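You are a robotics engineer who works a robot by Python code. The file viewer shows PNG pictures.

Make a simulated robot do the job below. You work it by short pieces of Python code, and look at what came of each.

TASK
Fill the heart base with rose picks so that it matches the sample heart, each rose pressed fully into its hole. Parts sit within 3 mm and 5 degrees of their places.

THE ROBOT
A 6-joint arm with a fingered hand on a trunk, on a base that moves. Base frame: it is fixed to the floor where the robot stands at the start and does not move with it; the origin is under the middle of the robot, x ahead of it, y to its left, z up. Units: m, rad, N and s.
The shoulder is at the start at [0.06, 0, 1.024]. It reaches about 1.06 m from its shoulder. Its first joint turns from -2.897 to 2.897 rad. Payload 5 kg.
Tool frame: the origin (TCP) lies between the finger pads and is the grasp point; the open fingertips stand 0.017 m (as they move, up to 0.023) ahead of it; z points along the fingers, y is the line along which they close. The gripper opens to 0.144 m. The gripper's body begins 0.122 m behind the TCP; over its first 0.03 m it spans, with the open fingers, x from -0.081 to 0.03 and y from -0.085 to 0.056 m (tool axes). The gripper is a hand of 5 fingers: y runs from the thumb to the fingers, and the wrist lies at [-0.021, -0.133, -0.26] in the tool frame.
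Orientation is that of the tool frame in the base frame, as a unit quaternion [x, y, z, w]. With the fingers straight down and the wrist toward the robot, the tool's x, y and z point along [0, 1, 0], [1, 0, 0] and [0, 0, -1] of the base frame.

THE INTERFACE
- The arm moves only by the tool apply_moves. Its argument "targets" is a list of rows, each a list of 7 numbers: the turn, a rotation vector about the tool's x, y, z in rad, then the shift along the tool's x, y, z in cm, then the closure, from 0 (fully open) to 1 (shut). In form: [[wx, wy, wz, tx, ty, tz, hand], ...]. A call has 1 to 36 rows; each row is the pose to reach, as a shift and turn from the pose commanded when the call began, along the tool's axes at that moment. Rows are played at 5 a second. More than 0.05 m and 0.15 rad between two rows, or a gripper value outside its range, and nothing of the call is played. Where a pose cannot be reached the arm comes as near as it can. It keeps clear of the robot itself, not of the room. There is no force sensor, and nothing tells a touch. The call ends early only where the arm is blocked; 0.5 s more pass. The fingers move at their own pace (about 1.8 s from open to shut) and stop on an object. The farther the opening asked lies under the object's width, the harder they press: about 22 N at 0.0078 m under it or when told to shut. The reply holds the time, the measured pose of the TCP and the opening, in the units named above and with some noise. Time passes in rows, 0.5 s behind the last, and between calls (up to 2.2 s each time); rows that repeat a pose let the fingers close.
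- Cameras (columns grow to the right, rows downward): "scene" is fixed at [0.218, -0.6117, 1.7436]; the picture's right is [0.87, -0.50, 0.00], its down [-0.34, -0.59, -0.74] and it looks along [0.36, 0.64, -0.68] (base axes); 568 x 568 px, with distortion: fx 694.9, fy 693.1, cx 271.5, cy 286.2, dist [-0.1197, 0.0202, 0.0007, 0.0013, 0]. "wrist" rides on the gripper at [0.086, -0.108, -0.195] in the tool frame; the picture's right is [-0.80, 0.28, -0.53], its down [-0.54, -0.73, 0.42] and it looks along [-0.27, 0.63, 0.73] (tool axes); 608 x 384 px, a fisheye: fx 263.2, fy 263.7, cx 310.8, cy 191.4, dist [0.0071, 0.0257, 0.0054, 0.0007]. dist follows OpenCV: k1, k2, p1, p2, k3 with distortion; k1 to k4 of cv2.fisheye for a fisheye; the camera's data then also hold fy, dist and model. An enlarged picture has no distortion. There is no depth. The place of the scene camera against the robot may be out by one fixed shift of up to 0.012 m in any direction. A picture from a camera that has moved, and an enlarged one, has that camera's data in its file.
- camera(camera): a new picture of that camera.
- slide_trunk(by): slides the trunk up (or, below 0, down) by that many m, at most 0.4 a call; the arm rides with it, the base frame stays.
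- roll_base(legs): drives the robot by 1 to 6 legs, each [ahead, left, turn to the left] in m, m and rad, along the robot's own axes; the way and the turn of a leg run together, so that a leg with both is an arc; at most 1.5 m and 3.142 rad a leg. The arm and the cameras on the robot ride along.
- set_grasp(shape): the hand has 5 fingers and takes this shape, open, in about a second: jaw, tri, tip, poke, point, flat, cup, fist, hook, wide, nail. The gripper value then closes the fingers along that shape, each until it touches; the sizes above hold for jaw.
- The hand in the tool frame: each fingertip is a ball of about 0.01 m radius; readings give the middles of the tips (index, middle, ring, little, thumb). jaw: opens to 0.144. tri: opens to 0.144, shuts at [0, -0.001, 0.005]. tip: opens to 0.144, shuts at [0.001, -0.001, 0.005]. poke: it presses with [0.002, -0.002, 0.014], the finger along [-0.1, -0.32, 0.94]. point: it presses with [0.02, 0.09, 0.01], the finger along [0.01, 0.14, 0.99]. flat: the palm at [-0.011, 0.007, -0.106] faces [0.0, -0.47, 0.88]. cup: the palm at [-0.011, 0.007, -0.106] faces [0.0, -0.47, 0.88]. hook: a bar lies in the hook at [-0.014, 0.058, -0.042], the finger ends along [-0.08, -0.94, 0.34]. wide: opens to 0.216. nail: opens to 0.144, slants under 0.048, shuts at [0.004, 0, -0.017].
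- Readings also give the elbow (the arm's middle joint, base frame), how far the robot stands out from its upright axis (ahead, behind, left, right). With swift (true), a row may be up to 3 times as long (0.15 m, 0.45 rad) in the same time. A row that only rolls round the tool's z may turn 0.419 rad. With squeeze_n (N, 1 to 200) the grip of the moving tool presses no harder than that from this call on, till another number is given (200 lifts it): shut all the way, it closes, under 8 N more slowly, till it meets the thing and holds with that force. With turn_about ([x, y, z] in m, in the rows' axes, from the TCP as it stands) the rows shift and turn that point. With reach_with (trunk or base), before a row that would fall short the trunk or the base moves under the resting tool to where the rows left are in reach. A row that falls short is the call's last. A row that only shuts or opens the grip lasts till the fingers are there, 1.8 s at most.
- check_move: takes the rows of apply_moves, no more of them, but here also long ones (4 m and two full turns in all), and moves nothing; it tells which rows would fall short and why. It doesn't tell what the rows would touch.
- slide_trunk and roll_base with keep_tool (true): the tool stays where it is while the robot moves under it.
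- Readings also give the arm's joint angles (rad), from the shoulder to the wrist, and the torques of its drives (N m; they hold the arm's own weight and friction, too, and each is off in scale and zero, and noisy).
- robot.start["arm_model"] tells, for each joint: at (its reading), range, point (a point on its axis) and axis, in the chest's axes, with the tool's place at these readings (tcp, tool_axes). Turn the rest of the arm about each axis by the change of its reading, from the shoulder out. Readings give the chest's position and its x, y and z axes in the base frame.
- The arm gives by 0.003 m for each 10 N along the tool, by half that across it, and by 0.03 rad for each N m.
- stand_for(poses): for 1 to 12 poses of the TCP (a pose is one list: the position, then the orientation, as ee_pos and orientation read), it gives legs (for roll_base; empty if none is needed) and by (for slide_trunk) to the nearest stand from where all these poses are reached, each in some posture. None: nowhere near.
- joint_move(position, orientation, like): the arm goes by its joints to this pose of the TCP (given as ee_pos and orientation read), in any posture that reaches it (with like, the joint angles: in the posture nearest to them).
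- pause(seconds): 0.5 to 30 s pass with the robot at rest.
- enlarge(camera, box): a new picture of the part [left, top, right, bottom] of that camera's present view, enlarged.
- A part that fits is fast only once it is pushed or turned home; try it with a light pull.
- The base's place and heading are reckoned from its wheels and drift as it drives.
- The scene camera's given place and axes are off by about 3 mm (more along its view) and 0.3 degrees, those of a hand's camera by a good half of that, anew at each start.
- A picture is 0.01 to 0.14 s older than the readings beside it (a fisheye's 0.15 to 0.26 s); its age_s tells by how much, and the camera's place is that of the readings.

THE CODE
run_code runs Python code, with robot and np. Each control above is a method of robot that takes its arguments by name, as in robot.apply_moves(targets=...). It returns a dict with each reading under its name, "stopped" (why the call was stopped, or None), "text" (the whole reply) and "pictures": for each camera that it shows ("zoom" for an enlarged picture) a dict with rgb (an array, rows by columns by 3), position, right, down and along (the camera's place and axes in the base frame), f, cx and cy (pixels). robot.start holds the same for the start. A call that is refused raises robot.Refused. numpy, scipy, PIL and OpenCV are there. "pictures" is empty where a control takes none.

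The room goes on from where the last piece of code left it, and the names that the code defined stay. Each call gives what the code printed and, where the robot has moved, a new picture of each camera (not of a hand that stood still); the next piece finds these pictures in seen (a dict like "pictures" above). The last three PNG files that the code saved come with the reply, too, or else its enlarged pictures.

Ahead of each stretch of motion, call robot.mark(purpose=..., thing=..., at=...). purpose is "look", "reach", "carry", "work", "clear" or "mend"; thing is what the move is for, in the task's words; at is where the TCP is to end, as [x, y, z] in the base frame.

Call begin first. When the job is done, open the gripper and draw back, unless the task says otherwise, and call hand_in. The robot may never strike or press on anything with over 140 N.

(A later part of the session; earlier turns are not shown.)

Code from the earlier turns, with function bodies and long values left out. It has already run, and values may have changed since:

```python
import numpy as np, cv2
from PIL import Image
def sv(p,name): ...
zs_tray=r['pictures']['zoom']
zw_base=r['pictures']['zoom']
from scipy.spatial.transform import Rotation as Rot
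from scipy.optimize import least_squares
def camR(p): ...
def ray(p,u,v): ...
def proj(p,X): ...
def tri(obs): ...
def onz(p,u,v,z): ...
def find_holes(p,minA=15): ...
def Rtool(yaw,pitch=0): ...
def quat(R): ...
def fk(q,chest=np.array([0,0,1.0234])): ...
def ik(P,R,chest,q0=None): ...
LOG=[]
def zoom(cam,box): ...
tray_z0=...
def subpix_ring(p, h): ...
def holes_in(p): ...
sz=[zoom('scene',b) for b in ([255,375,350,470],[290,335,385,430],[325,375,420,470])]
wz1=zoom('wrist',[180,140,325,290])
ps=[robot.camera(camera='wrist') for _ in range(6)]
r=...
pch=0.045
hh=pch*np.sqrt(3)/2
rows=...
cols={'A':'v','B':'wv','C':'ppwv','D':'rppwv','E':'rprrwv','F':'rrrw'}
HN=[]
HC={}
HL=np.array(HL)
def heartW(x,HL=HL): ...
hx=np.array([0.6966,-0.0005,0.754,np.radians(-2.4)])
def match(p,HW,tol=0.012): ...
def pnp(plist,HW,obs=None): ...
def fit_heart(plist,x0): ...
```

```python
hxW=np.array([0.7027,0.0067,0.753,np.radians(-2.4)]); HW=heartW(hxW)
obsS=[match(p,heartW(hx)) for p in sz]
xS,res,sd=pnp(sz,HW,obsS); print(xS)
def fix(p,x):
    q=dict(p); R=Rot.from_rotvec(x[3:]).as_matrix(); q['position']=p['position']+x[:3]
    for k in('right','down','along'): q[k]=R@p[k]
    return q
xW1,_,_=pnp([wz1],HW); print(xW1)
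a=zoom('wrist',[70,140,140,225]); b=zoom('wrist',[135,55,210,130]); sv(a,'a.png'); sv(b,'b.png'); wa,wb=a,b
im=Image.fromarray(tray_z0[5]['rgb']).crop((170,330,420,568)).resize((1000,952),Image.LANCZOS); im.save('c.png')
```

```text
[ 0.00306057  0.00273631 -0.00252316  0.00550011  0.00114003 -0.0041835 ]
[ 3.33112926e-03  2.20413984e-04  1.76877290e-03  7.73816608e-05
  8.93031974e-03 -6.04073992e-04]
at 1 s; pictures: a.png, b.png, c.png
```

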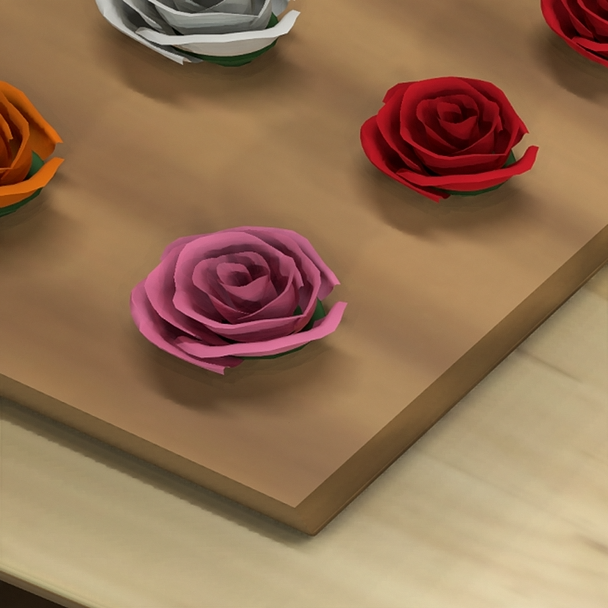

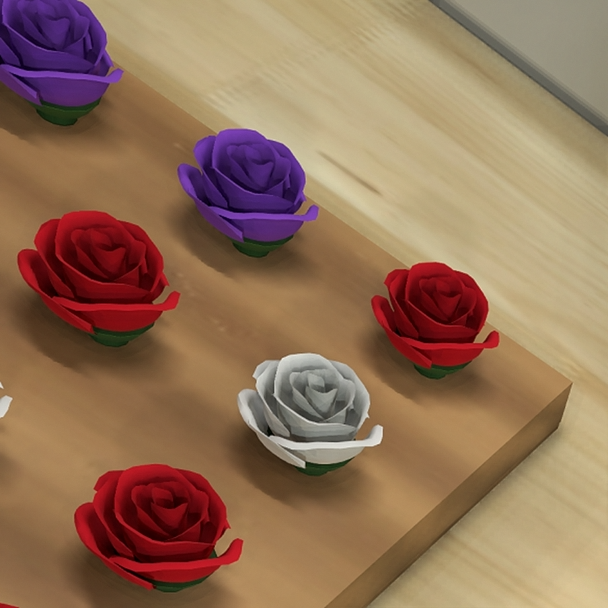

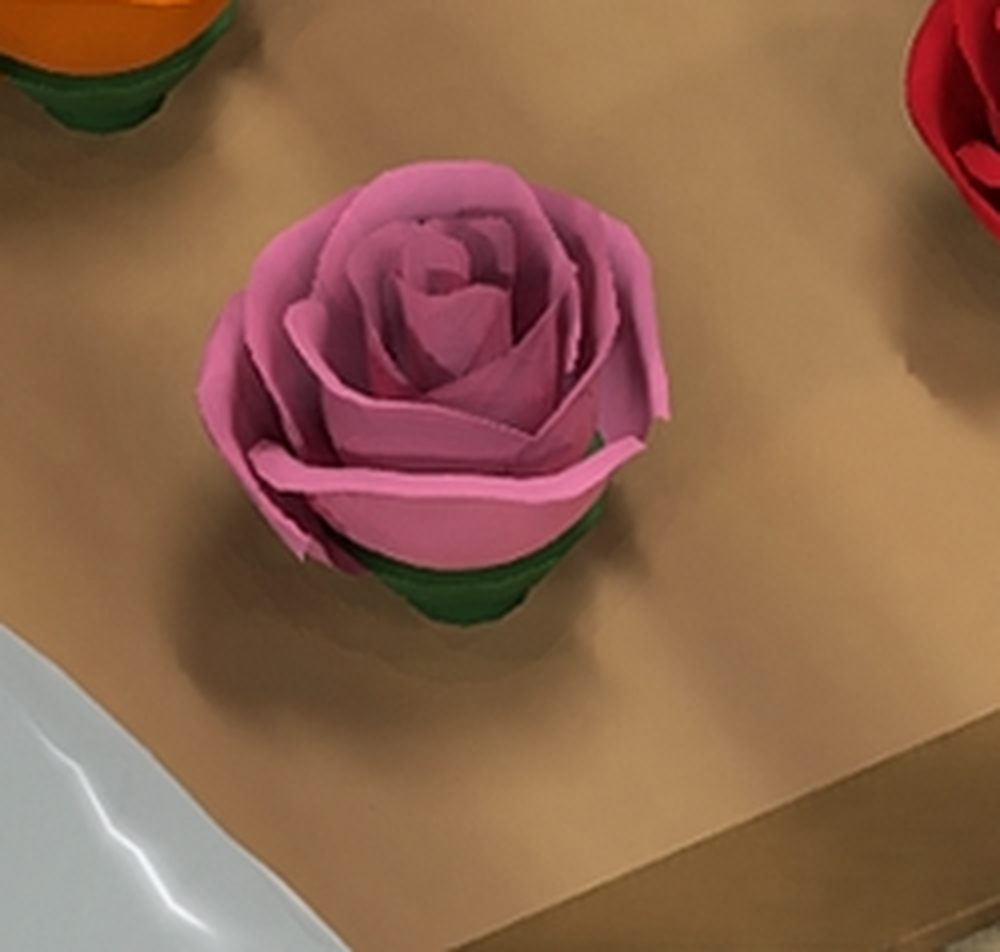

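```python
TZ=[fix(p,xS) for p in tray_z0]; wa_,wb_=fix(wa,xW1),fix(wb,xW1)
print('tray corner top',tri([(fix(zs_tray,xS),547,337),(wb_,572,383)]))
print('tray corner bottom',tri([(fix(zs_tray,xS),545,358),(wb_,559,425)]))
print('near corner', onz(wa_,296,508,0.754))
# bud of pink (4,0)
print('bud',tri([(TZ[5],170+435/4,330+255/4),(wa_,236,272)]))
def greens(p):
    im=p['rgb'].astype(float)
    m=((im[...,1]>im[...,0]*1.25)&(im[...,1]>im[...,2]*1.2)&(im[...,1]>25)).astype(np.uint8)
    n,lab,st,ce=cv2.connectedComponentsWithStats(m); o=[]
    for i in range(1,n):
        x,y,w,h,A=st[i]
        if A<250 or A>4000 or x<2 or y<2 or x+w>m.shape[1]-2 or y+h>m.shape[0]-2: continue
        ys,xs=np.nonzero(lab==i); yb=ys.max(); sel=ys>=yb-4
        o.append((xs[sel].mean(),yb+0.3))
    return o
P=[]
for p in TZ:
    for u,v in greens(p):
        X=onz(p,u,v,0.754); d=X-p['position']; d[2]=0; d/=np.linalg.norm(d); P.append((X+0.005*d)[:2])
P=np.array(P); g0=np.array([0.71,0.365])
ij=np.round((P-g0)/0.065)
def fg(x): 
    R=Rot.from_euler('z',x[2]).as_matrix()[:2,:2]; return ((ij*x[3])@R.T+x[:2]-P).ravel()
s=least_squares(fg,[.71,.365,0,0.065],loss='soft_l1',f_scale=5e-4); print(len(P),s.x,np.degrees(s.x[2]),np.abs(fg(s.x)).max(),np.std(fg(s.x))); gx=s.x
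print(np.c_[ij,fg(s.x).reshape(-1,2)*1000].round(1)[:60])
```

```text
tray corner top (array([0.87851257, 0.20886547, 0.75244905]), [np.float64(1.472812049571787e-05), np.float64(1.4728120495657001e-05)])
tray corner bottom (array([0.87900967, 0.20912142, 0.72782838]), [np.float64(0.00039466099783067797), np.float64(0.0003946609978308901)])
near corner [0.55043679 0.20288749 0.754     ]
bud (array([0.58476563, 0.23909336, 0.79048788]), [np.float64(0.00022089831176196403), np.float64(0.00022089831176182463)])
64 [0.71129727 0.3711093  0.01717206 0.06509497] 0.9838865921614263 0.003741476443518743 0.0009249335714464113
[[ 0.   2.  -1.1 -3.7]
 [-1.   2.  -0.8 -3.6]
 [-0.   1.   0.4 -0.2]
 [-2.   2.   0.7 -0.9]
 [-1.   1.  -1.2 -3.1]
 [-2.   1.  -0.7 -3.2]
 [-1.   0.   0.  -0.3]
 [-2.   0.  -0.8 -2.5]
 [-2.  -1.  -0.1  0.1]
 [ 2.   2.   0.8 -0.6]
 [ 1.   2.   0.5 -1.3]
 [-0.   2.  -0.9 -3.2]
 [ 1.   1.   0.7  0.2]
 [-0.   1.   0.3 -0.3]
 [ 1.   0.   0.2 -0.1]
 [-1.   1.  -1.  -2.6]
 [ 0.   0.   0.3  0.3]
 [-1.   0.   0.1  0.1]
 [ 2.   2.   0.9 -0.2]
 [ 2.   1.   0.7 -0.1]
 [ 1.   1.   0.5 -0.2]
 [ 2.   0.   0.5  0.1]
 [ 1.   0.   0.2 -0.1]
 [ 2.  -1.   0.4  0.6]
 [ 1.  -1.   0.   0.1]
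 [ 2.  -2.   0.   0.7]
 [ 2.   1.   0.9  0.2]
 [ 2.   0.   0.3 -0.1]
 [ 1.   0.   0.4  0.2]
 [ 2.  -1.   0.3  0.4]
 [ 1.  -1.   0.3  0.4]
 [ 2.  -2.  -0.   0.5]
 [ 1.  -2.  -0.3  0.2]
 [ 0.  -2.  -0.5  0.2]
 [ 1.   1.   0.6  0.1]
 [ 2.   0.   0.7  0.3]
 [-0.   1.   0.4  0. ]
 [ 1.   0.   0.3  0.2]
 [ 0.   0.   0.1 -0.1]
 [ 1.  -1.   0.1  0.4]
 [ 0.  -1.  -0.   0.3]
 [ 1.  -2.  -0.1  0.6]
 [-1.  -1.  -0.2  0.1]
 [ 0.  -2.  -0.5  0.2]
 [-1.  -2.  -0.5  0.4]
 [-1.   1.  -1.  -2.7]
 [ 0.   0.   0.2  0.2]
 [-2.   1.  -0.7 -2.8]
 [-1.   0.   0.1 -0.1]
 [ 0.  -1.  -0.1  0.3]
 [-2.   0.  -0.8 -2.2]
 [-1.  -1.  -0.4  0.2]
 [-2.  -1.  -0.2  0.3]
 [-1.  -2.  -0.6  0.5]
 [-2.  -2.  -0.6  0.4]
 [ 1.   0.   0.5  0.3]
 [ 0.   0.   0.2  0.1]
 [ 1.  -1.   0.2  0.1]
 [-1.   0.   0.  -0.1]
 [ 0.  -1.  -0.1  0.1]]
at 1 s; pictures: none, as the robot has not moved
```

```python
def trayP(i,j,z=0.7525):
    R=Rot.from_euler('z',gx[2]).as_matrix()[:2,:2]; return np.r_[R@np.array([i,j])*gx[3]+gx[:2],z]
def draw(p,pts,name,sc=2,col=(0,255,255),rad=2):
    im=cv2.resize(p['rgb'],None,fx=sc,fy=sc,interpolation=cv2.INTER_CUBIC)
    for u,v in proj(p,np.array(pts)):
        if np.isfinite(u) and abs(u)<1e4 and abs(v)<1e4: cv2.circle(im,(int(round((u+.5)*sc-.5)),int(round((v+.5)*sc-.5))),rad,col,-1)
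    if name: Image.fromarray(im).save(name)
    return im
pts=[trayP(i,j,z) for i in range(-2,3) for j in range(-2,3) for z in(0.754,0.7905)]
_=draw(TZ[0],pts,'a.png'); _=draw(wb_,pts,'b.png')
```

```text
at 1 s; pictures: a.png, b.png
```

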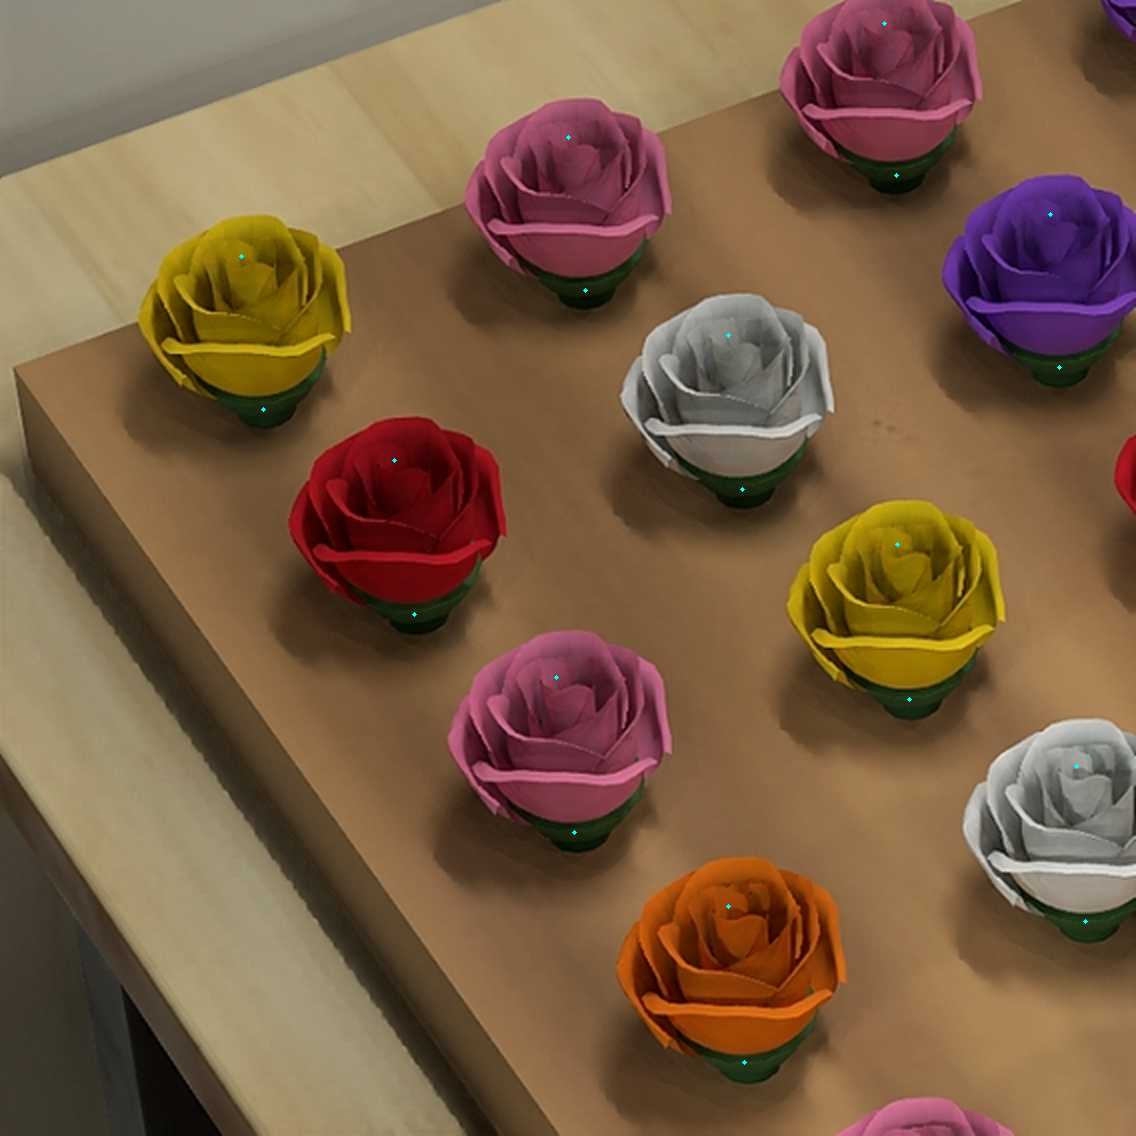

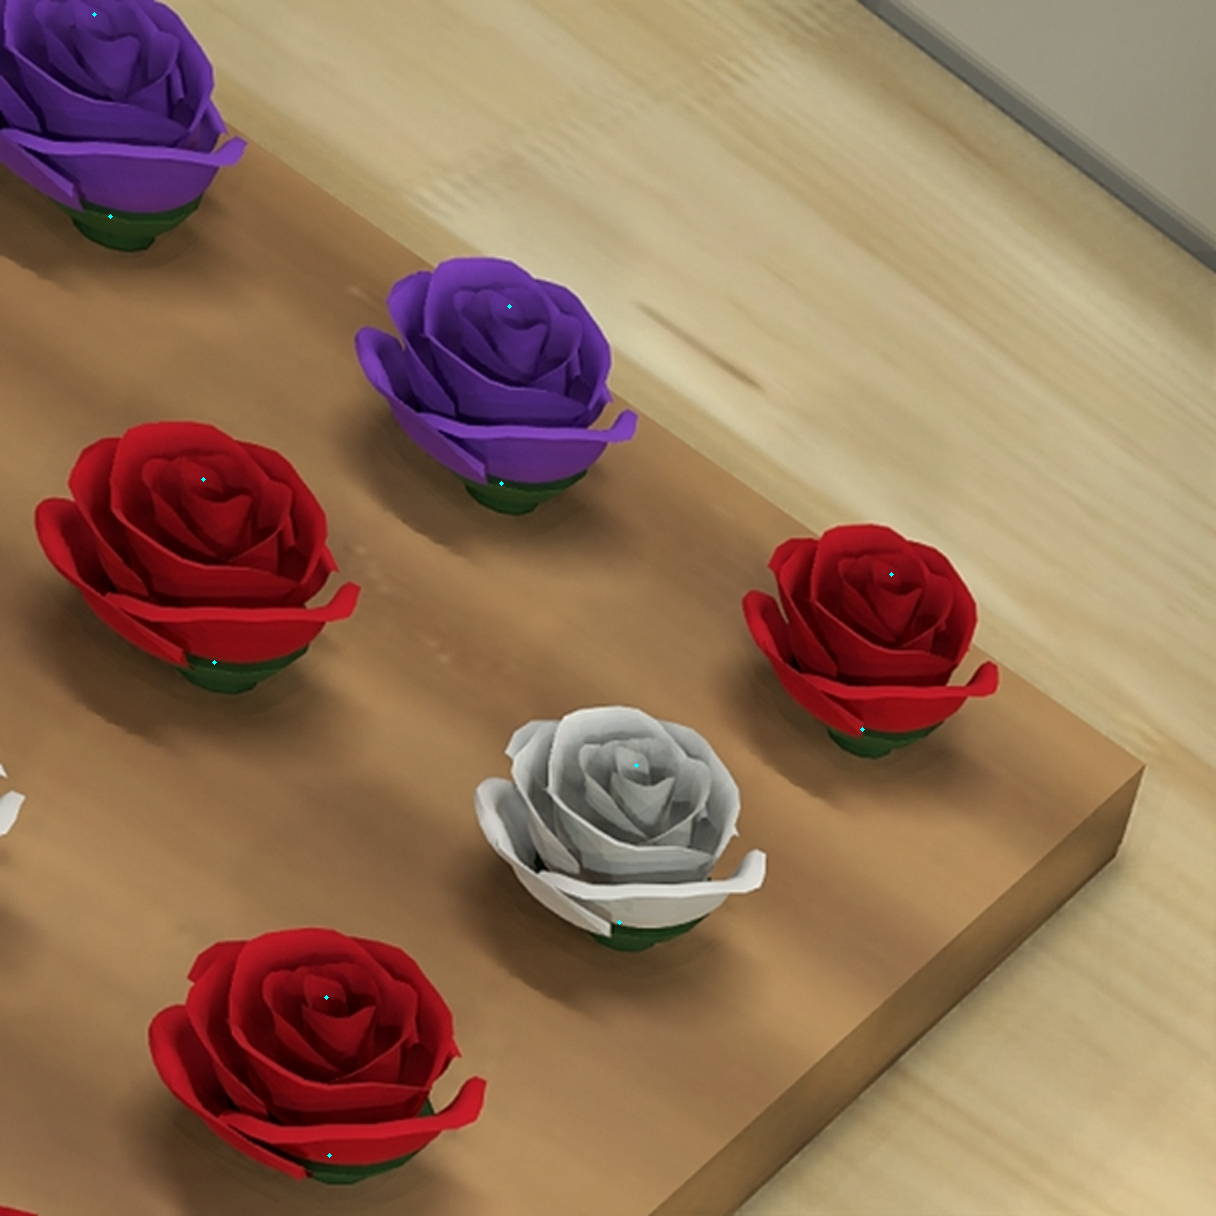

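```python
def greenness(p):
    im=cv2.GaussianBlur(p['rgb'].astype(np.float32),(0,0),0.6); return (im[...,1]-im[...,0])
def collar_pts(p,X,rc=0.005):
    # sub-pixel edge points of the near arc of the collar
    g=p['rgb'].astype(np.float32)[...,0]; d=p['position']-X; a0=np.arctan2(d[1],d[0]); o=[]
    for a in a0+np.radians(np.arange(-45,46,9)):
        rr=np.linspace(0.001,0.011,60); L=X+np.outer(rr,[np.cos(a),np.sin(a),0]); uv=proj(p,L).astype(np.float32)
        if uv.min()<1 or uv.max()>g.shape[0]-2: continue
        val=cv2.remap(g,uv[None,:,0],uv[None,:,1],cv2.INTER_LINEAR)[0]
        hi=np.median(val[-8:]); 
        k=np.nonzero(val<0.55*hi)[0]
        if len(k)==0 or k[-1]>=58 or hi<40: continue
        k=k[-1]; t=(0.55*hi-val[k])/(val[k+1]-val[k]); o.append(uv[k]+t*(uv[k+1]-uv[k]))
    return o
D=[]
for p in TZ:
    for i in range(-2,3):
        for j in range(-2,3):
            for uv in collar_pts(p,trayP(i,j,0.754)): D.append((p,i,j,uv,0))
wc=fix(zoom('wrist',[60,15,135,85]),xW1); wd=fix(zoom('wrist',[100,30,175,100]),xW1)
for p in (wb_,wc,wd):
    for i,j in [(2,2),(2,1),(2,0),(2,-1),(1,2),(1,1),(1,0),(0,2),(0,1)]:
        for uv in collar_pts(p,trayP(i,j,0.7525)): D.append((p,i,j,uv,1))
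RD=np.array([ray(p,*uv) for p,i,j,uv,_ in D]); OD=np.array([d[0]['position'] for d in D]); IJ=np.array([d[1:3] for d in D]); CW=np.array([d[4] for d in D])
def fg(x):
    R=Rot.from_euler('z',x[2]).as_matrix()[:2,:2]; C=(IJ*x[3])@R.T+x[:2]
    Q=OD+RD*((x[4]-OD[:,2])/RD[:,2])[:,None]
    return np.linalg.norm(Q[:,:2]-C,axis=1)-x[5]
s=least_squares(fg,[*gx,0.753,0.005],loss='soft_l1',f_scale=2e-4,x_scale=1e-3); print(len(D),CW.sum(),s.x,np.degrees(s.x[2]),np.median(abs(fg(s.x)[CW==0])),np.median(abs(fg(s.x)[CW==1])))
gx=s.x[:4]
print(trayP(2.5,-2.5),trayP(-2.5,-2.5))
```

```text
956 163 [0.7116576  0.37133268 0.01789766 0.06488135 0.75271787 0.00473887] 1.0254602125632115 0.00014168700938011706 0.0009899163407529497
[0.87673789 0.2120582  0.7525    ] [0.55238312 0.20625239 0.7525    ]
at 1 s; pictures: 041_zoom.png, 042_zoom.png
```

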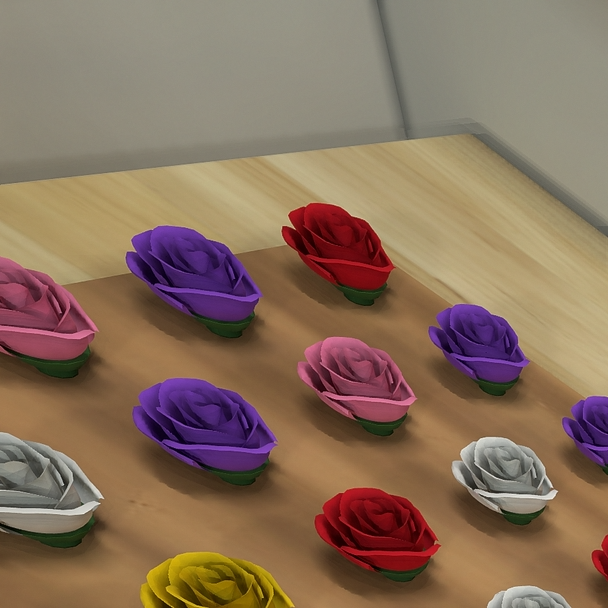

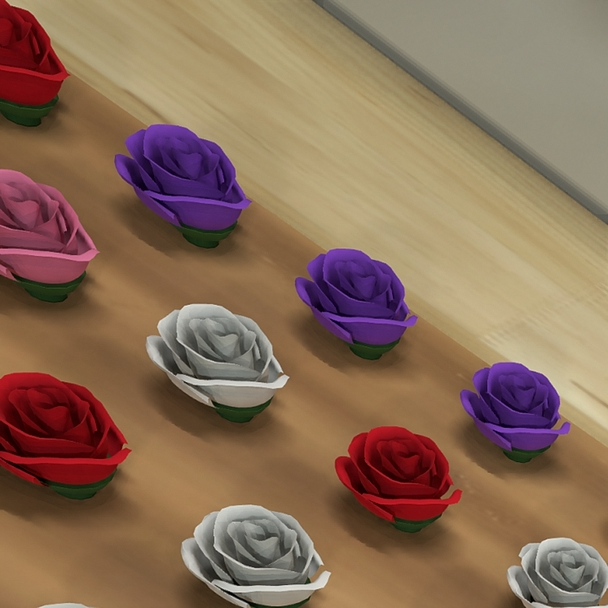

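```python
W1=fix(seen['wrist'],xW1); S1=fix(seen['scene'],xS)
print('board TL',tri([(S1,455,187),(W1,322,-2)]))
print('board BL',tri([(S1,376,331),(W1,236,117)]))
gx[3]=0.065
Pc=np.array([0.5822,-0.0296,0.9680]); Rc=Rtool(0.17); CL=0.0
def Rm(r): return Rot.from_quat(r['orientation']).as_matrix()
def report(r):
    e=(np.array(r['ee_pos'])-Pc)*1000; w=Rot.from_matrix(Rm(r)@Rc.T).as_rotvec()*1000
    print('t',r['time_s'],'stop',r['stopped'],'pos',r['ee_pos'],'err mm',e.round(1),'rot mrad',w.round(1),'gap',r['finger_gap'])
def play(poses,quiet=False,**kw):
    # poses: list of (P,R,closure) in the base frame
    global Pc,Rc,CL,last
    rows=[[*Rot.from_matrix(Rc.T@R).as_rotvec(),*(Rc.T@(P-Pc)*100),float(c)] for P,R,c in poses]
    r=robot.apply_moves(targets=[[float(v) for v in row] for row in rows],**kw)
    Pc,Rc,CL=np.array(poses[-1][0],float),poses[-1][1],poses[-1][2]; last=r
    LOG.append(dict({k:v for k,v in r.items() if k!='pictures'},Pc=Pc.copy(),Rc=Rc.copy()))
    if not quiet: report(r)
    if r['stopped']: print('STOPPED',r['text'])
    return r
def line(P0,P1,n,R0=None,R1=None,c0=None,c1=None,ease=True):
    R0=Rc if R0 is None else R0; R1=R0 if R1 is None else R1; c0=CL if c0 is None else c0; c1=c0 if c1 is None else c1
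    w=Rot.from_matrix(R0.T@R1).as_rotvec(); o=[]
    for k in range(1,n+1):
        t=k/n; s=(1-np.cos(np.pi*t))/2 if ease else t
        o.append((np.array(P0)+(np.array(P1)-P0)*s,R0@Rot.from_rotvec(w*s).as_matrix(),c0+(c1-c0)*t))
    return o
T=trayP(2,-1); print(T)
robot.mark(purpose='reach',thing='purple rose pick for the tip hole',at=[T[0],T[1],0.785])
r=robot.set_grasp(shape='tri'); print(r['text'])
```

```text
board TL (array([1.03782004, 0.1373232 , 1.01861479]), [np.float64(0.005665643430259872), np.float64(0.005665643430259534)])
board BL (array([0.88486749, 0.12831162, 0.73835042]), [np.float64(0.0037837383520513356), np.float64(0.003783738352051459)])
[0.84280007 0.30866966 0.7525    ]
time_s: 2.3
ee_pos: [0.5823, -0.0316, 0.967]
orientation: [0.707, 0.707, -0.003, 0.001]
finger_gap: 0.1421
shape: tri
fingertips: [[0.0122, 0.0809, 0.0053], [-0.0128, 0.0821, 0.0062], [-0.0362, -0.0091, -0.0728], [-0.0514, -0.0128, -0.0808], [-0.0007, -0.0826, 0.0033]]
joint angles: [0.654, -0.168, 0.0, 2.208, 0.429, 0.77, -1.272]
joint torques: [-1.23, -13.37, 0.36, -13.31, 1.52, -0.41, 0.08]
elbow: [0.1431, 0.1825, 1.3819]
trunk travel left (down, up): [-0.433, 0.157]
robot x, y, heading: [0.0997, 0.1672, 0.004]
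stands out: [0.589, 0.319, 0.319, 0.319]
chest position: [0.0991, 0.1689, 1.0244]
chest axes: [[1.0, 0.0029, -0.0003], [-0.0029, 1.0, 0.0], [0.0003, 0.0, 1.0]]
at 2 s; pictures: scene, wrist
```

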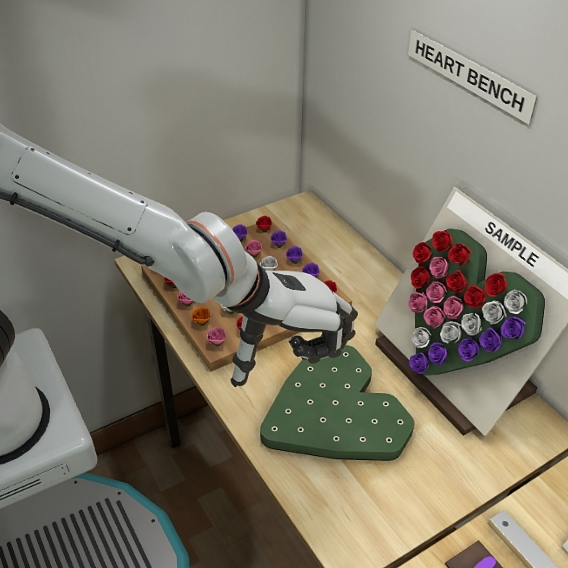

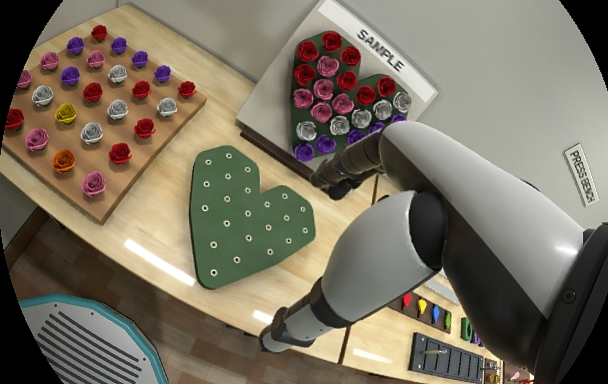

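```python
wz2=zoom('wrist',[180,140,325,295]); r2=r
x,res,sd=pnp([wz2],HW); print((x*1000).round(2),np.sqrt(np.mean(res**2)),(sd*1000).round(2))
print(fit_heart([wz2],hxW))
def campose(p,x): 
    q=fix(p,x); return q['position'],camR(q)
for nm,p,rr,H in [('w0',zw_base,robot.start,heartW(hx)),('w1',wz1,LOG[0],HW),('w2',wz2,r2,HW)]:
    x,res,sd=pnp([p],H); C,RC=campose(p,x); Rt=Rm(rr)
    print(nm,'given cam in tool',(Rt.T@(p['position']-rr['ee_pos'])).round(4),Rot.from_matrix(Rt.T@camR(p)).as_rotvec().round(4),'| pnp',(Rt.T@(C-rr['ee_pos'])).round(4),Rot.from_matrix(Rt.T@RC).as_rotvec().round(4),' world',C.round(4),Rot.from_matrix(RC).as_rotvec().round(4))
```

```text
[ 7.71  7.81  2.3  -1.5   9.07 -3.69] 0.09082975367713753 [0.19 0.17 0.17 0.36 0.51 0.15]
(array([ 6.98540135e-01,  4.37062200e-04,  7.53440427e-01, -3.91960174e-02]), np.float64(0.265931855947956))
w0 given cam in tool [ 0.0861 -0.1094 -0.195 ] [-0.6106  0.8     2.4839] | pnp [ 0.0859 -0.1082 -0.199 ] [-0.6085  0.7919  2.4848]  world [ 0.3725 -0.1155  1.1662] [-2.4436  1.4524 -1.0979]
w1 given cam in tool [ 0.0879 -0.1077 -0.1957] [-0.6129  0.7995  2.4849] | pnp [ 0.0881 -0.1044 -0.1975] [-0.6099  0.7879  2.4877]  world [0.4784 0.0595 1.1654] [-2.4528  1.4527 -1.0984]
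w2 given cam in tool [ 0.087  -0.1085 -0.1959] [-0.6085  0.8005  2.4807] | pnp [ 0.0948 -0.1008 -0.1983] [-0.6091  0.7878  2.4856]  world [0.4821 0.0643 1.165 ] [-2.4528  1.4537 -1.0986]
at 2 s; pictures: 045_zoom.png
```

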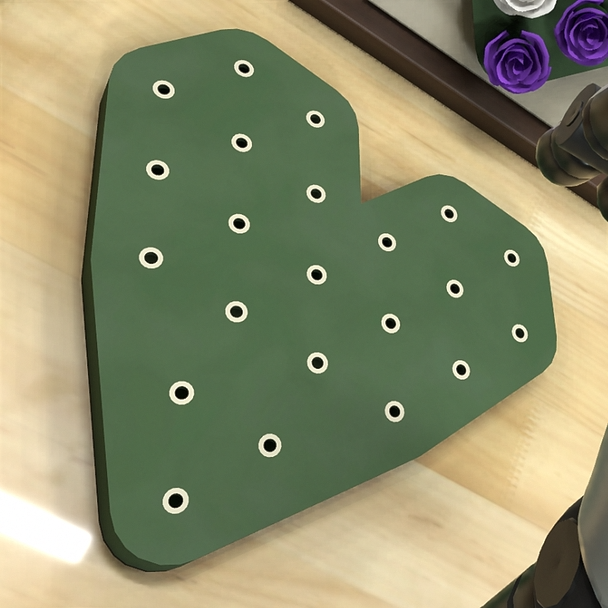

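```python
sh=np.array([0.6955,-0.002,0.750])-hxW[:3]; hxW[:3]+=sh; HW=heartW(hxW); gx[:2]+=sh[:2]; xS[:3]+=sh; ZT=0.750
def trayP(i,j,z=ZT):
    R=Rot.from_euler('z',gx[2]).as_matrix()[:2,:2]; return np.r_[R@np.array([i,j])*gx[3]+gx[:2],z]
Pc=np.array([0.5815,-0.0315,0.9675]); Rc=Rtool(0.15)
T=trayP(2,-1); print(T)
YAW=-2.4; RW=Rtool(YAW)
path=line(Pc,[T[0],T[1],0.978],15,R1=RW,c1=0.64)
rows_=[[*Rot.from_matrix(Rc.T@R).as_rotvec(),*(Rc.T@(P-Pc)*100),float(c)] for P,R,c in path]
ck=robot.check_move(targets=[[float(v) for v in x] for x in rows_]); print(ck['text'])
```

```text
[0.83560007 0.29996966 0.75      ]
every row is in reach
fingertips at the last pose, as now bent (base frame): [[0.916, 0.31, 0.971], [0.916, 0.285, 0.971], [0.825, 0.267, 1.05], [0.82, 0.251, 1.059], [0.752, 0.305, 0.974]]
at 2 s; pictures: scene, wrist
```

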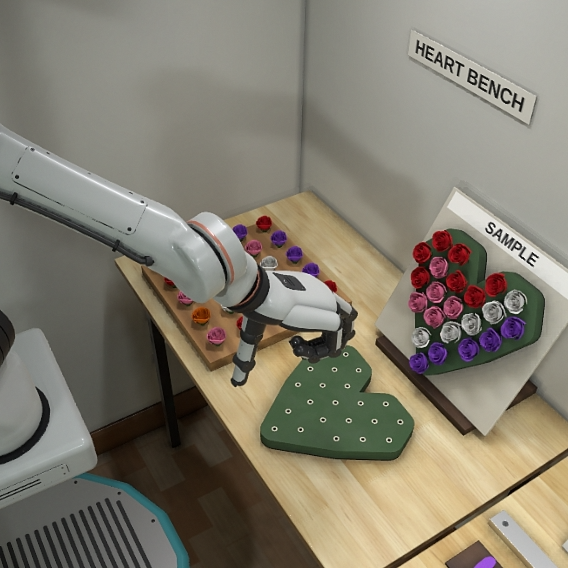

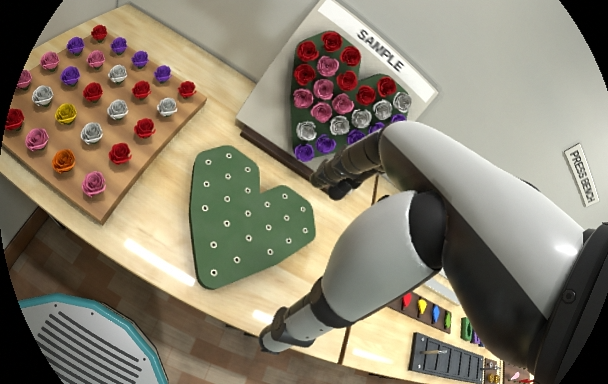

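```python
robot.mark(purpose='reach',thing='purple rose pick for the tip hole',at=[T[0],T[1],0.838])
r=play(path); print(r['fingertips'],r['joint angles'],r['trunk travel left (down, up)'])
r=robot.slide_trunk(by=-0.14); Pc[2]-=0.14; report(r); print(r['text'])
```

```text
t 6.4 stop None pos [0.8363, 0.3035, 0.9771] err mm [ 0.7  3.5 -0.9] rot mrad [-2.8  2.9  2.3] gap 0.0491
[[0.0134, 0.0349, 0.0063], [-0.0109, 0.0358, 0.006], [-0.0356, -0.0101, -0.0784], [-0.0514, -0.0115, -0.0875], [-0.0004, -0.0367, 0.0051]] [-0.211, 0.342, 0.0, 1.583, -0.454, 0.705, 0.246] [-0.433, 0.157]
t 8.7 stop None pos [0.8351, 0.3024, 0.838] err mm [-0.5  2.4  0. ] rot mrad [-2.8  2.9  2.3] gap 0.0489
time_s: 8.7
ee_pos: [0.8351, 0.3024, 0.838]
orientation: [0.721, 0.693, -0.002, 0.0]
finger_gap: 0.0489
shape: tri
fingertips: [[0.0134, 0.0349, 0.0063], [-0.0109, 0.0358, 0.006], [-0.0348, -0.0111, -0.0779], [-0.0514, -0.0115, -0.0875], [-0.0004, -0.0367, 0.0051]]
joint angles: [-0.211, 0.34, 0.0, 1.581, -0.454, 0.707, 0.244]
joint torques: [-0.6, -27.54, -0.03, -15.29, -0.3, -1.85, 0.16]
elbow: [0.3112, 0.2026, 1.2034]
trunk travel left (down, up): [-0.293, 0.297]
robot x, y, heading: [0.0997, 0.1672, 0.004]
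stands out: [0.823, 0.319, 0.319, 0.319]
chest position: [0.1008, 0.1694, 0.8833]
chest axes: [[1.0, 0.0029, -0.0012], [-0.0029, 1.0, -0.0007], [0.0012, 0.0008, 1.0]]
at 9 s; pictures: scene, wrist
```

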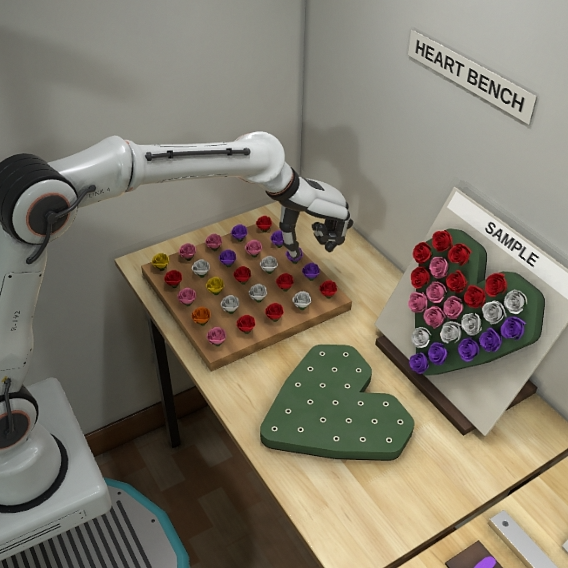

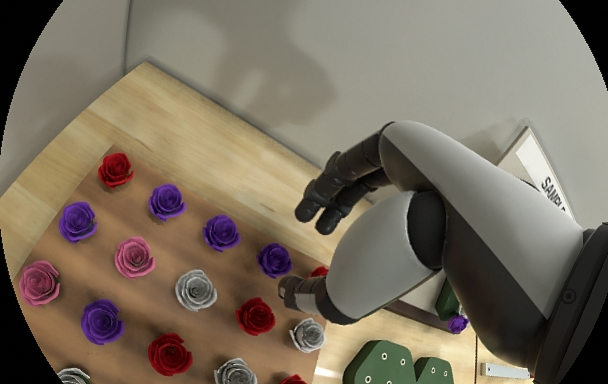

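```python
r3=r
wz3=zoom('wrist',[240,185,360,325]); sz3=fix(zoom('scene',[270,200,365,295]),xS); wz3b=zoom('wrist',[90,140,290,384])
CT_t=np.array([0.086,-0.108,-0.195]); CT_R=Rot.from_rotvec([-0.6088,0.790,2.4852]).as_matrix()
def wcam(p,P,R):
    q=dict(p); q['position']=P+R@CT_t; M=R@CT_R; q['right'],q['down'],q['along']=M[:,0],M[:,1],M[:,2]; return q
def circ(im,p,X,rad,sc,col=(255,255,0)):
    d=X-p['position']; d/=np.linalg.norm(d); a=np.cross(d,[0,0.3,1]); a/=np.linalg.norm(a); b=np.cross(d,a)
    t=np.linspace(0,2*np.pi,60); uv=proj(p,X+rad*(np.outer(np.cos(t),a)+np.outer(np.sin(t),b)))
    cv2.polylines(im,[np.round(((uv+.5)*sc-.5)*16).astype(np.int32)],True,col,1,cv2.LINE_AA,4)
def hcirc(im,p,X,rad,sc,col=(0,255,255)):
    t=np.linspace(0,2*np.pi,60); uv=proj(p,X+rad*np.c_[np.cos(t),np.sin(t),0*t])
    cv2.polylines(im,[np.round(((uv+.5)*sc-.5)*16).astype(np.int32)],True,col,1,cv2.LINE_AA,4)
P=np.array(r['ee_pos']); R=Rm(r)
pts=[trayP(i,j,z) for i in range(-2,3) for j in range(-2,3) for z in(0.7875,)]
for nm,p in(('a.png',wcam(wz3,P,R)),('b.png',sz3),('c.png',wcam(wz3b,P,R))):
    im=draw(p,pts,None)
    for i in range(-2,3):
        for j in range(-2,3): hcirc(im,p,trayP(i,j),0.0048,2)
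    for k in(0,1,4): circ(im,p,P+R@np.array(r['fingertips'][k]),0.01,2)
    Image.fromarray(im).save(nm)
```

```text
at 9 s; pictures: a.png, b.png, c.png
```

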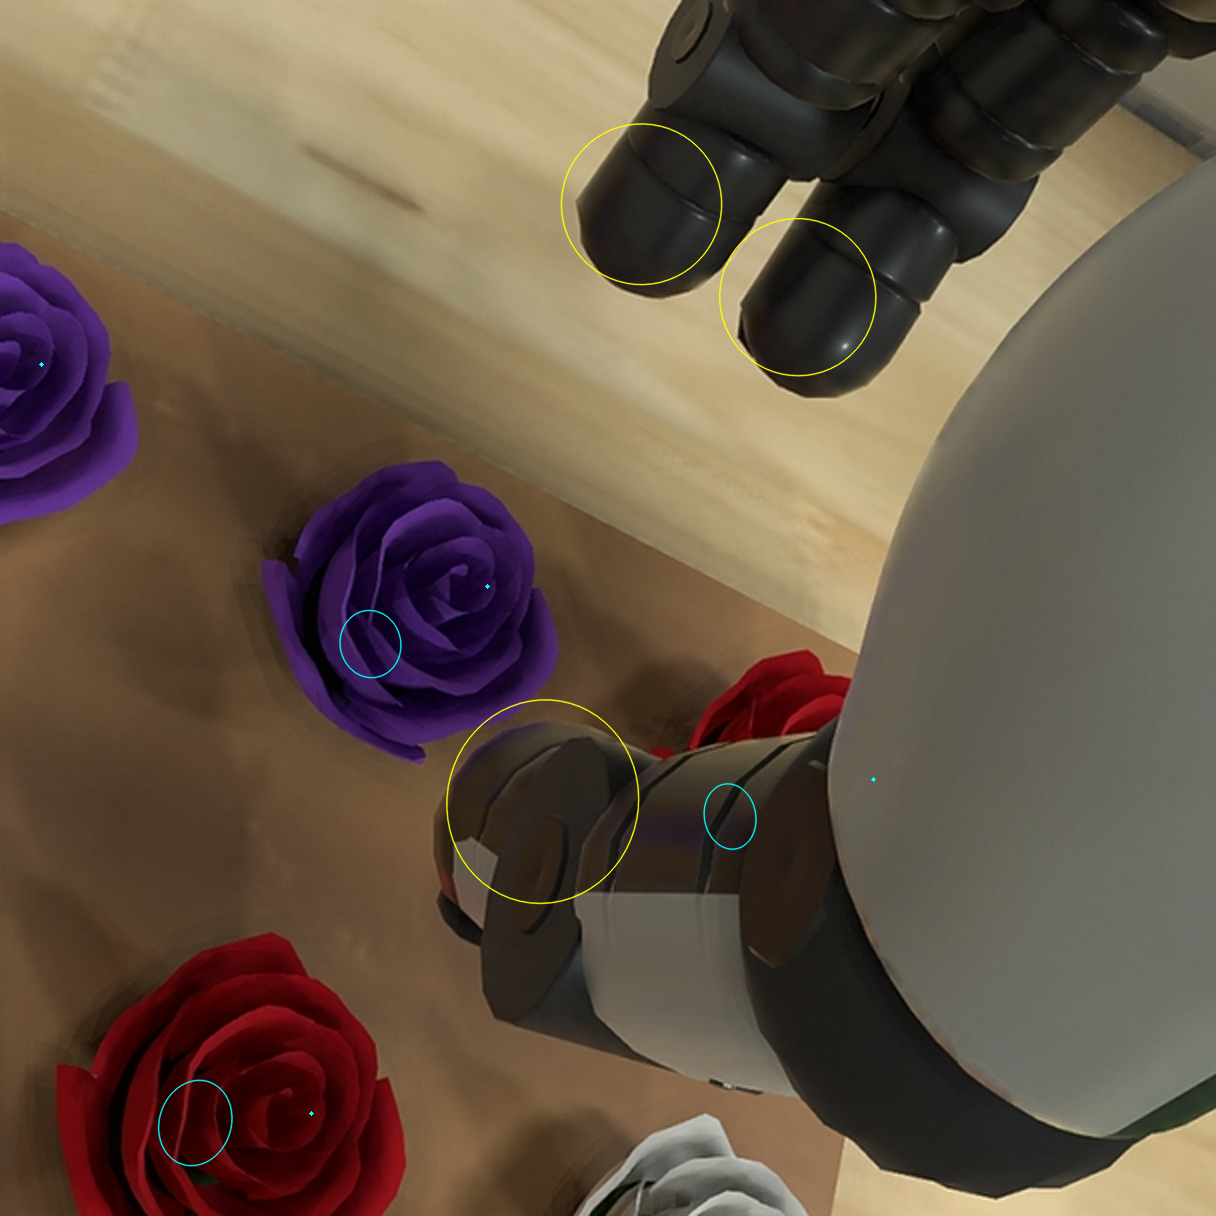

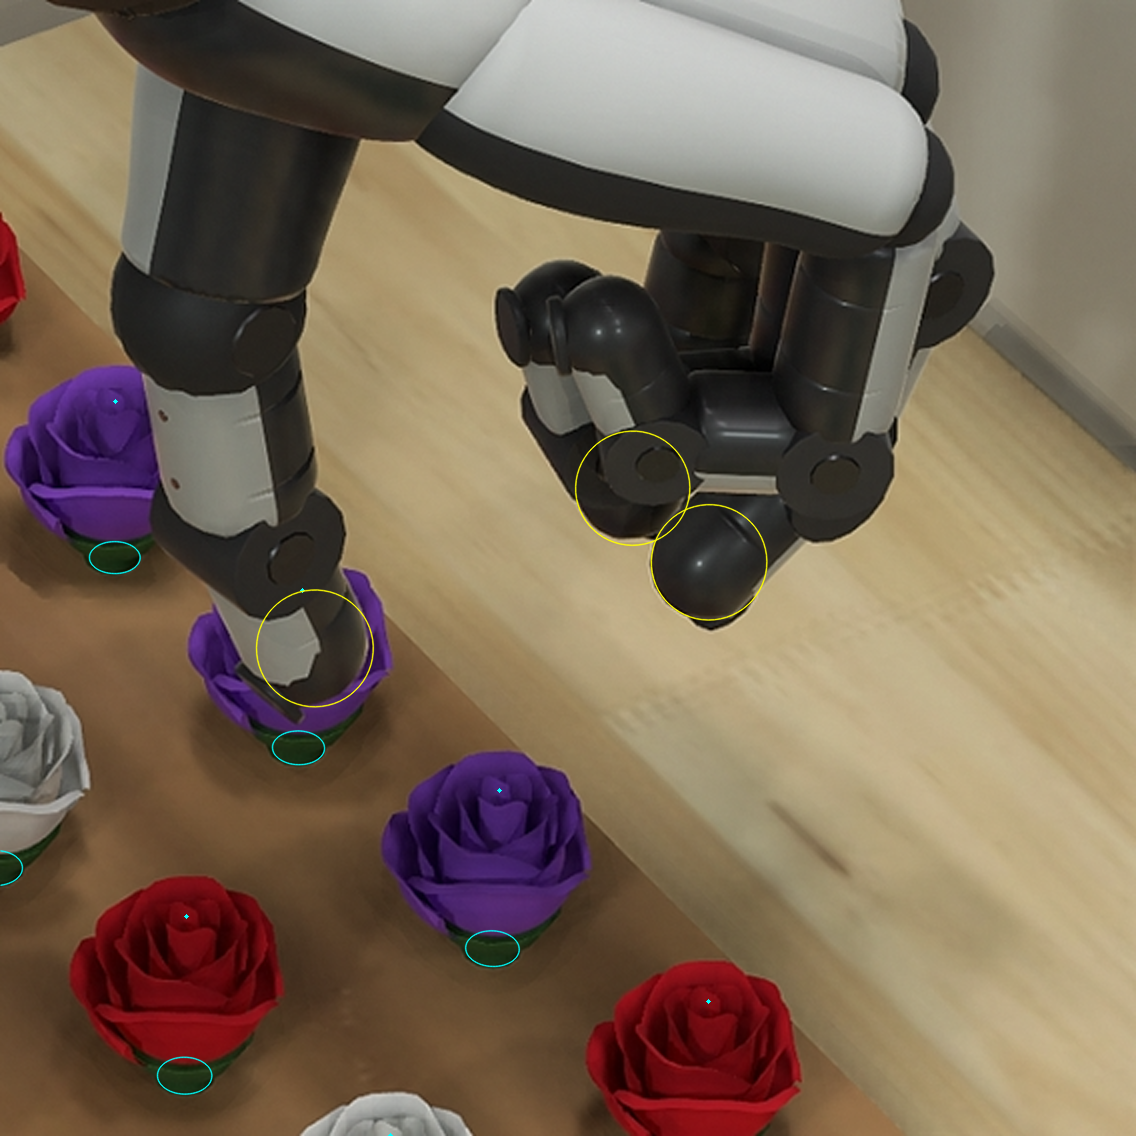

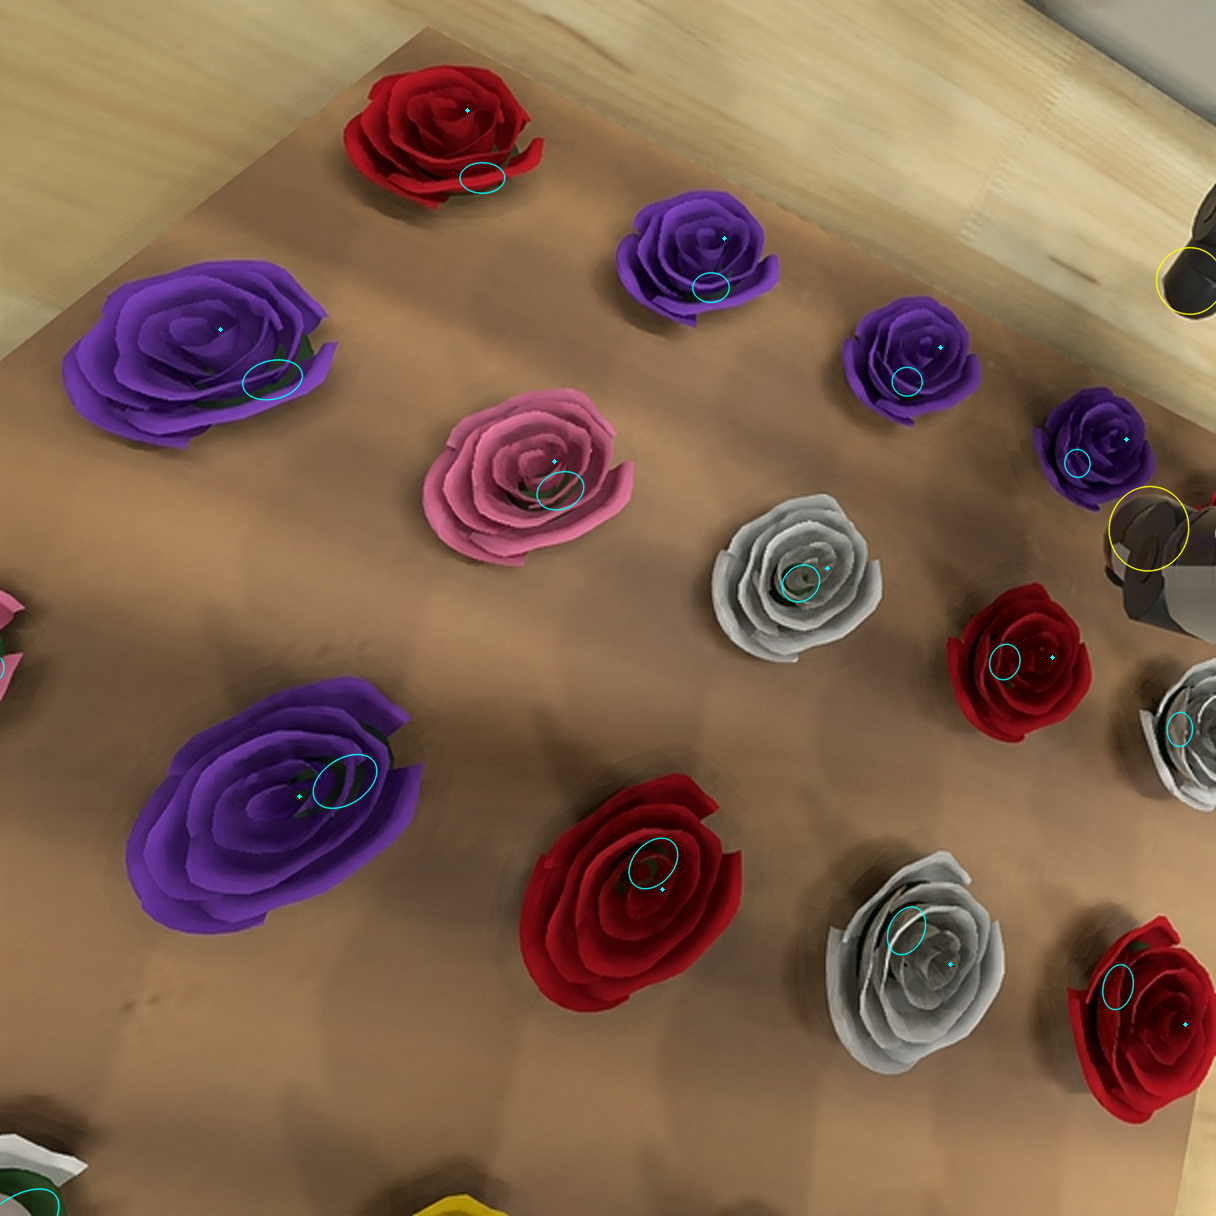

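```python
TC={}
for j,rowc in zip([2,1,0,-1,-2],['yppvr','rwvpv','pyrwv','owwrv','prrwr']):
    for i,c in zip(range(-2,3),rowc): TC[(i,j)]=c
def colmask(rgb,c):
    im=cv2.GaussianBlur(rgb.astype(np.float32),(0,0),0.7)+4; R_,G_,B_=im[...,0],im[...,1],im[...,2]
    if c=='r': m=(G_<0.42*R_)&(B_>0.7*G_)
    elif c=='p': m=(B_>0.92*G_)&(R_>1.25*G_)
    elif c=='v': m=(B_>1.15*G_)&(B_>0.85*R_)
    elif c=='w': m=(B_>0.76*R_)&(B_<1.15*R_)&(G_>0.86*R_)&(G_<1.12*R_)&(R_>45)
    elif c=='y': m=(B_<0.3*R_)&(G_>0.68*R_)
    elif c=='o': m=(B_<0.28*R_)&(G_<0.68*R_)&(G_>0.3*R_)
    return m.astype(np.uint8)
def rose_hull(p,X,c,slack=0.007):
    C=X+[0,0,0.024]; uv=proj(p,C)[0]
    d=C-p['position']; dist=np.linalg.norm(d); d/=dist
    if d@p['along']<0.2: return None
    a=np.cross(d,[0,0.3,1]); a/=np.linalg.norm(a); b=np.cross(d,a); t=np.linspace(0,2*np.pi,40)
    ring=proj(p,C+(0.020+slack)*(np.outer(np.cos(t),a)+np.outer(np.sin(t),b)))
    H_,W_=p['rgb'].shape[:2]
    if not(0<uv[0]<W_ and 0<uv[1]<H_): return None
    roi=np.zeros((H_,W_),np.uint8); cv2.fillPoly(roi,[ring.round().astype(np.int32)],1)
    m=colmask(p['rgb'],c)*roi; m=cv2.morphologyEx(m,cv2.MORPH_OPEN,np.ones((2,2),np.uint8)); 
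    n,lab,st,_=cv2.connectedComponentsWithStats(cv2.morphologyEx(m,cv2.MORPH_CLOSE,np.ones((5,5),np.uint8)))
    if n<2: return None
    k=1+st[1:,4].argmax(); mm=(lab==k)
    edge=roi-cv2.erode(roi,np.ones((3,3),np.uint8),borderType=cv2.BORDER_CONSTANT,borderValue=0)
    if (mm&(edge>0)).any(): return None
    ys,xs=np.nonzero(mm); hull=cv2.convexHull(np.c_[xs,ys].astype(np.float32))[:,0]-0.5
    rays=np.array([ray(p,*h) for h in hull]); m0=rays.mean(0); m0/=np.linalg.norm(m0)
    a=np.cross(m0,[0,0.3,1]); a/=np.linalg.norm(a); b=np.cross(m0,a)
    q=np.c_[rays@a,rays@b]/(rays@m0)[:,None]*dist*1000; M=cv2.moments(q.astype(np.float32))
    cen=m0+(a*M['m10']+b*M['m01'])/M['m00']/dist/1000; cen/=np.linalg.norm(cen)
    return dict(cen=cen,area=abs(M['m00']),uv=proj(p,p['position']+cen)[0],hull=hull)
w3=wcam(wz3b,P,R); w3a=wcam(wz3,P,R)
ob=[]
for p in (w3,w3a):
  for (i,j),c in TC.items():
    h=rose_hull(p,trayP(i,j),c)
    if h: ob.append((p,(i,j),h)); print((i,j),c,round(h['area']),h['uv'].round(1))
sob=[]
for p in [fix(q,xS) for q in tray_z0]:
  for (i,j),c in TC.items():
    h=rose_hull(p,trayP(i,j),c)
    if h: sob.append((p,(i,j),h))
print(len(sob),np.percentile([o[2]['area'] for o in sob],[0,25,50,75,100]))
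def perp(d,v): return v-d*(d@v)
def f(x):
    res=[perp(h['cen'],trayP(*ij)+x[:3]-p['position']) for p,ij,h in sob]
    Rr=Rot.from_rotvec(x[6:9]).as_matrix()
    res+=[perp(Rr@h['cen'],trayP(*ij)+x[:3]-p['position']-x[3:6]) for p,ij,h in ob]
    return np.r_[np.concatenate(res),x[0]*3,x[1]*3]
s=least_squares(f,np.r_[0,0,0.024,np.zeros(6)],loss='soft_l1',f_scale=5e-4,x_scale=1e-3); print((s.x*1000).round(2),np.std(f(s.x)[:len(sob)*3]),np.std(f(s.x)[len(sob)*3:]))
```

```text
(1, 2) v 1078 [104.5 175.1]
(2, 2) r 992 [223.4  67.5]
(0, 1) v 1164 [144.  399.3]
(1, 1) p 1154 [266.7 237.6]
(2, 1) v 1099 [349.8 128.5]
(0, 0) r 1168 [318.4 444. ]
(1, 0) w 1180 [399.3 288.9]
(2, 0) v 1152 [456.3 180. ]
(0, -1) w 1161 [458.3 479.9]
(1, -1) r 1138 [509.8 331.2]
(2, -1) v 1132 [547.6 224.1]
(2, -1) v 1191 [208.6 306.6]
(2, -2) r 202 [387.  350.7]
52 [884.35960475 928.89627572 935.86578795 946.56107305 962.21591331]
[-0.71  0.48 24.59  1.98 -2.54  0.22 -0.81  0.92 -5.1 ] 0.0002493169398272147 0.0020407857003972465
at 9 s; pictures: none, as the robot has not moved
```

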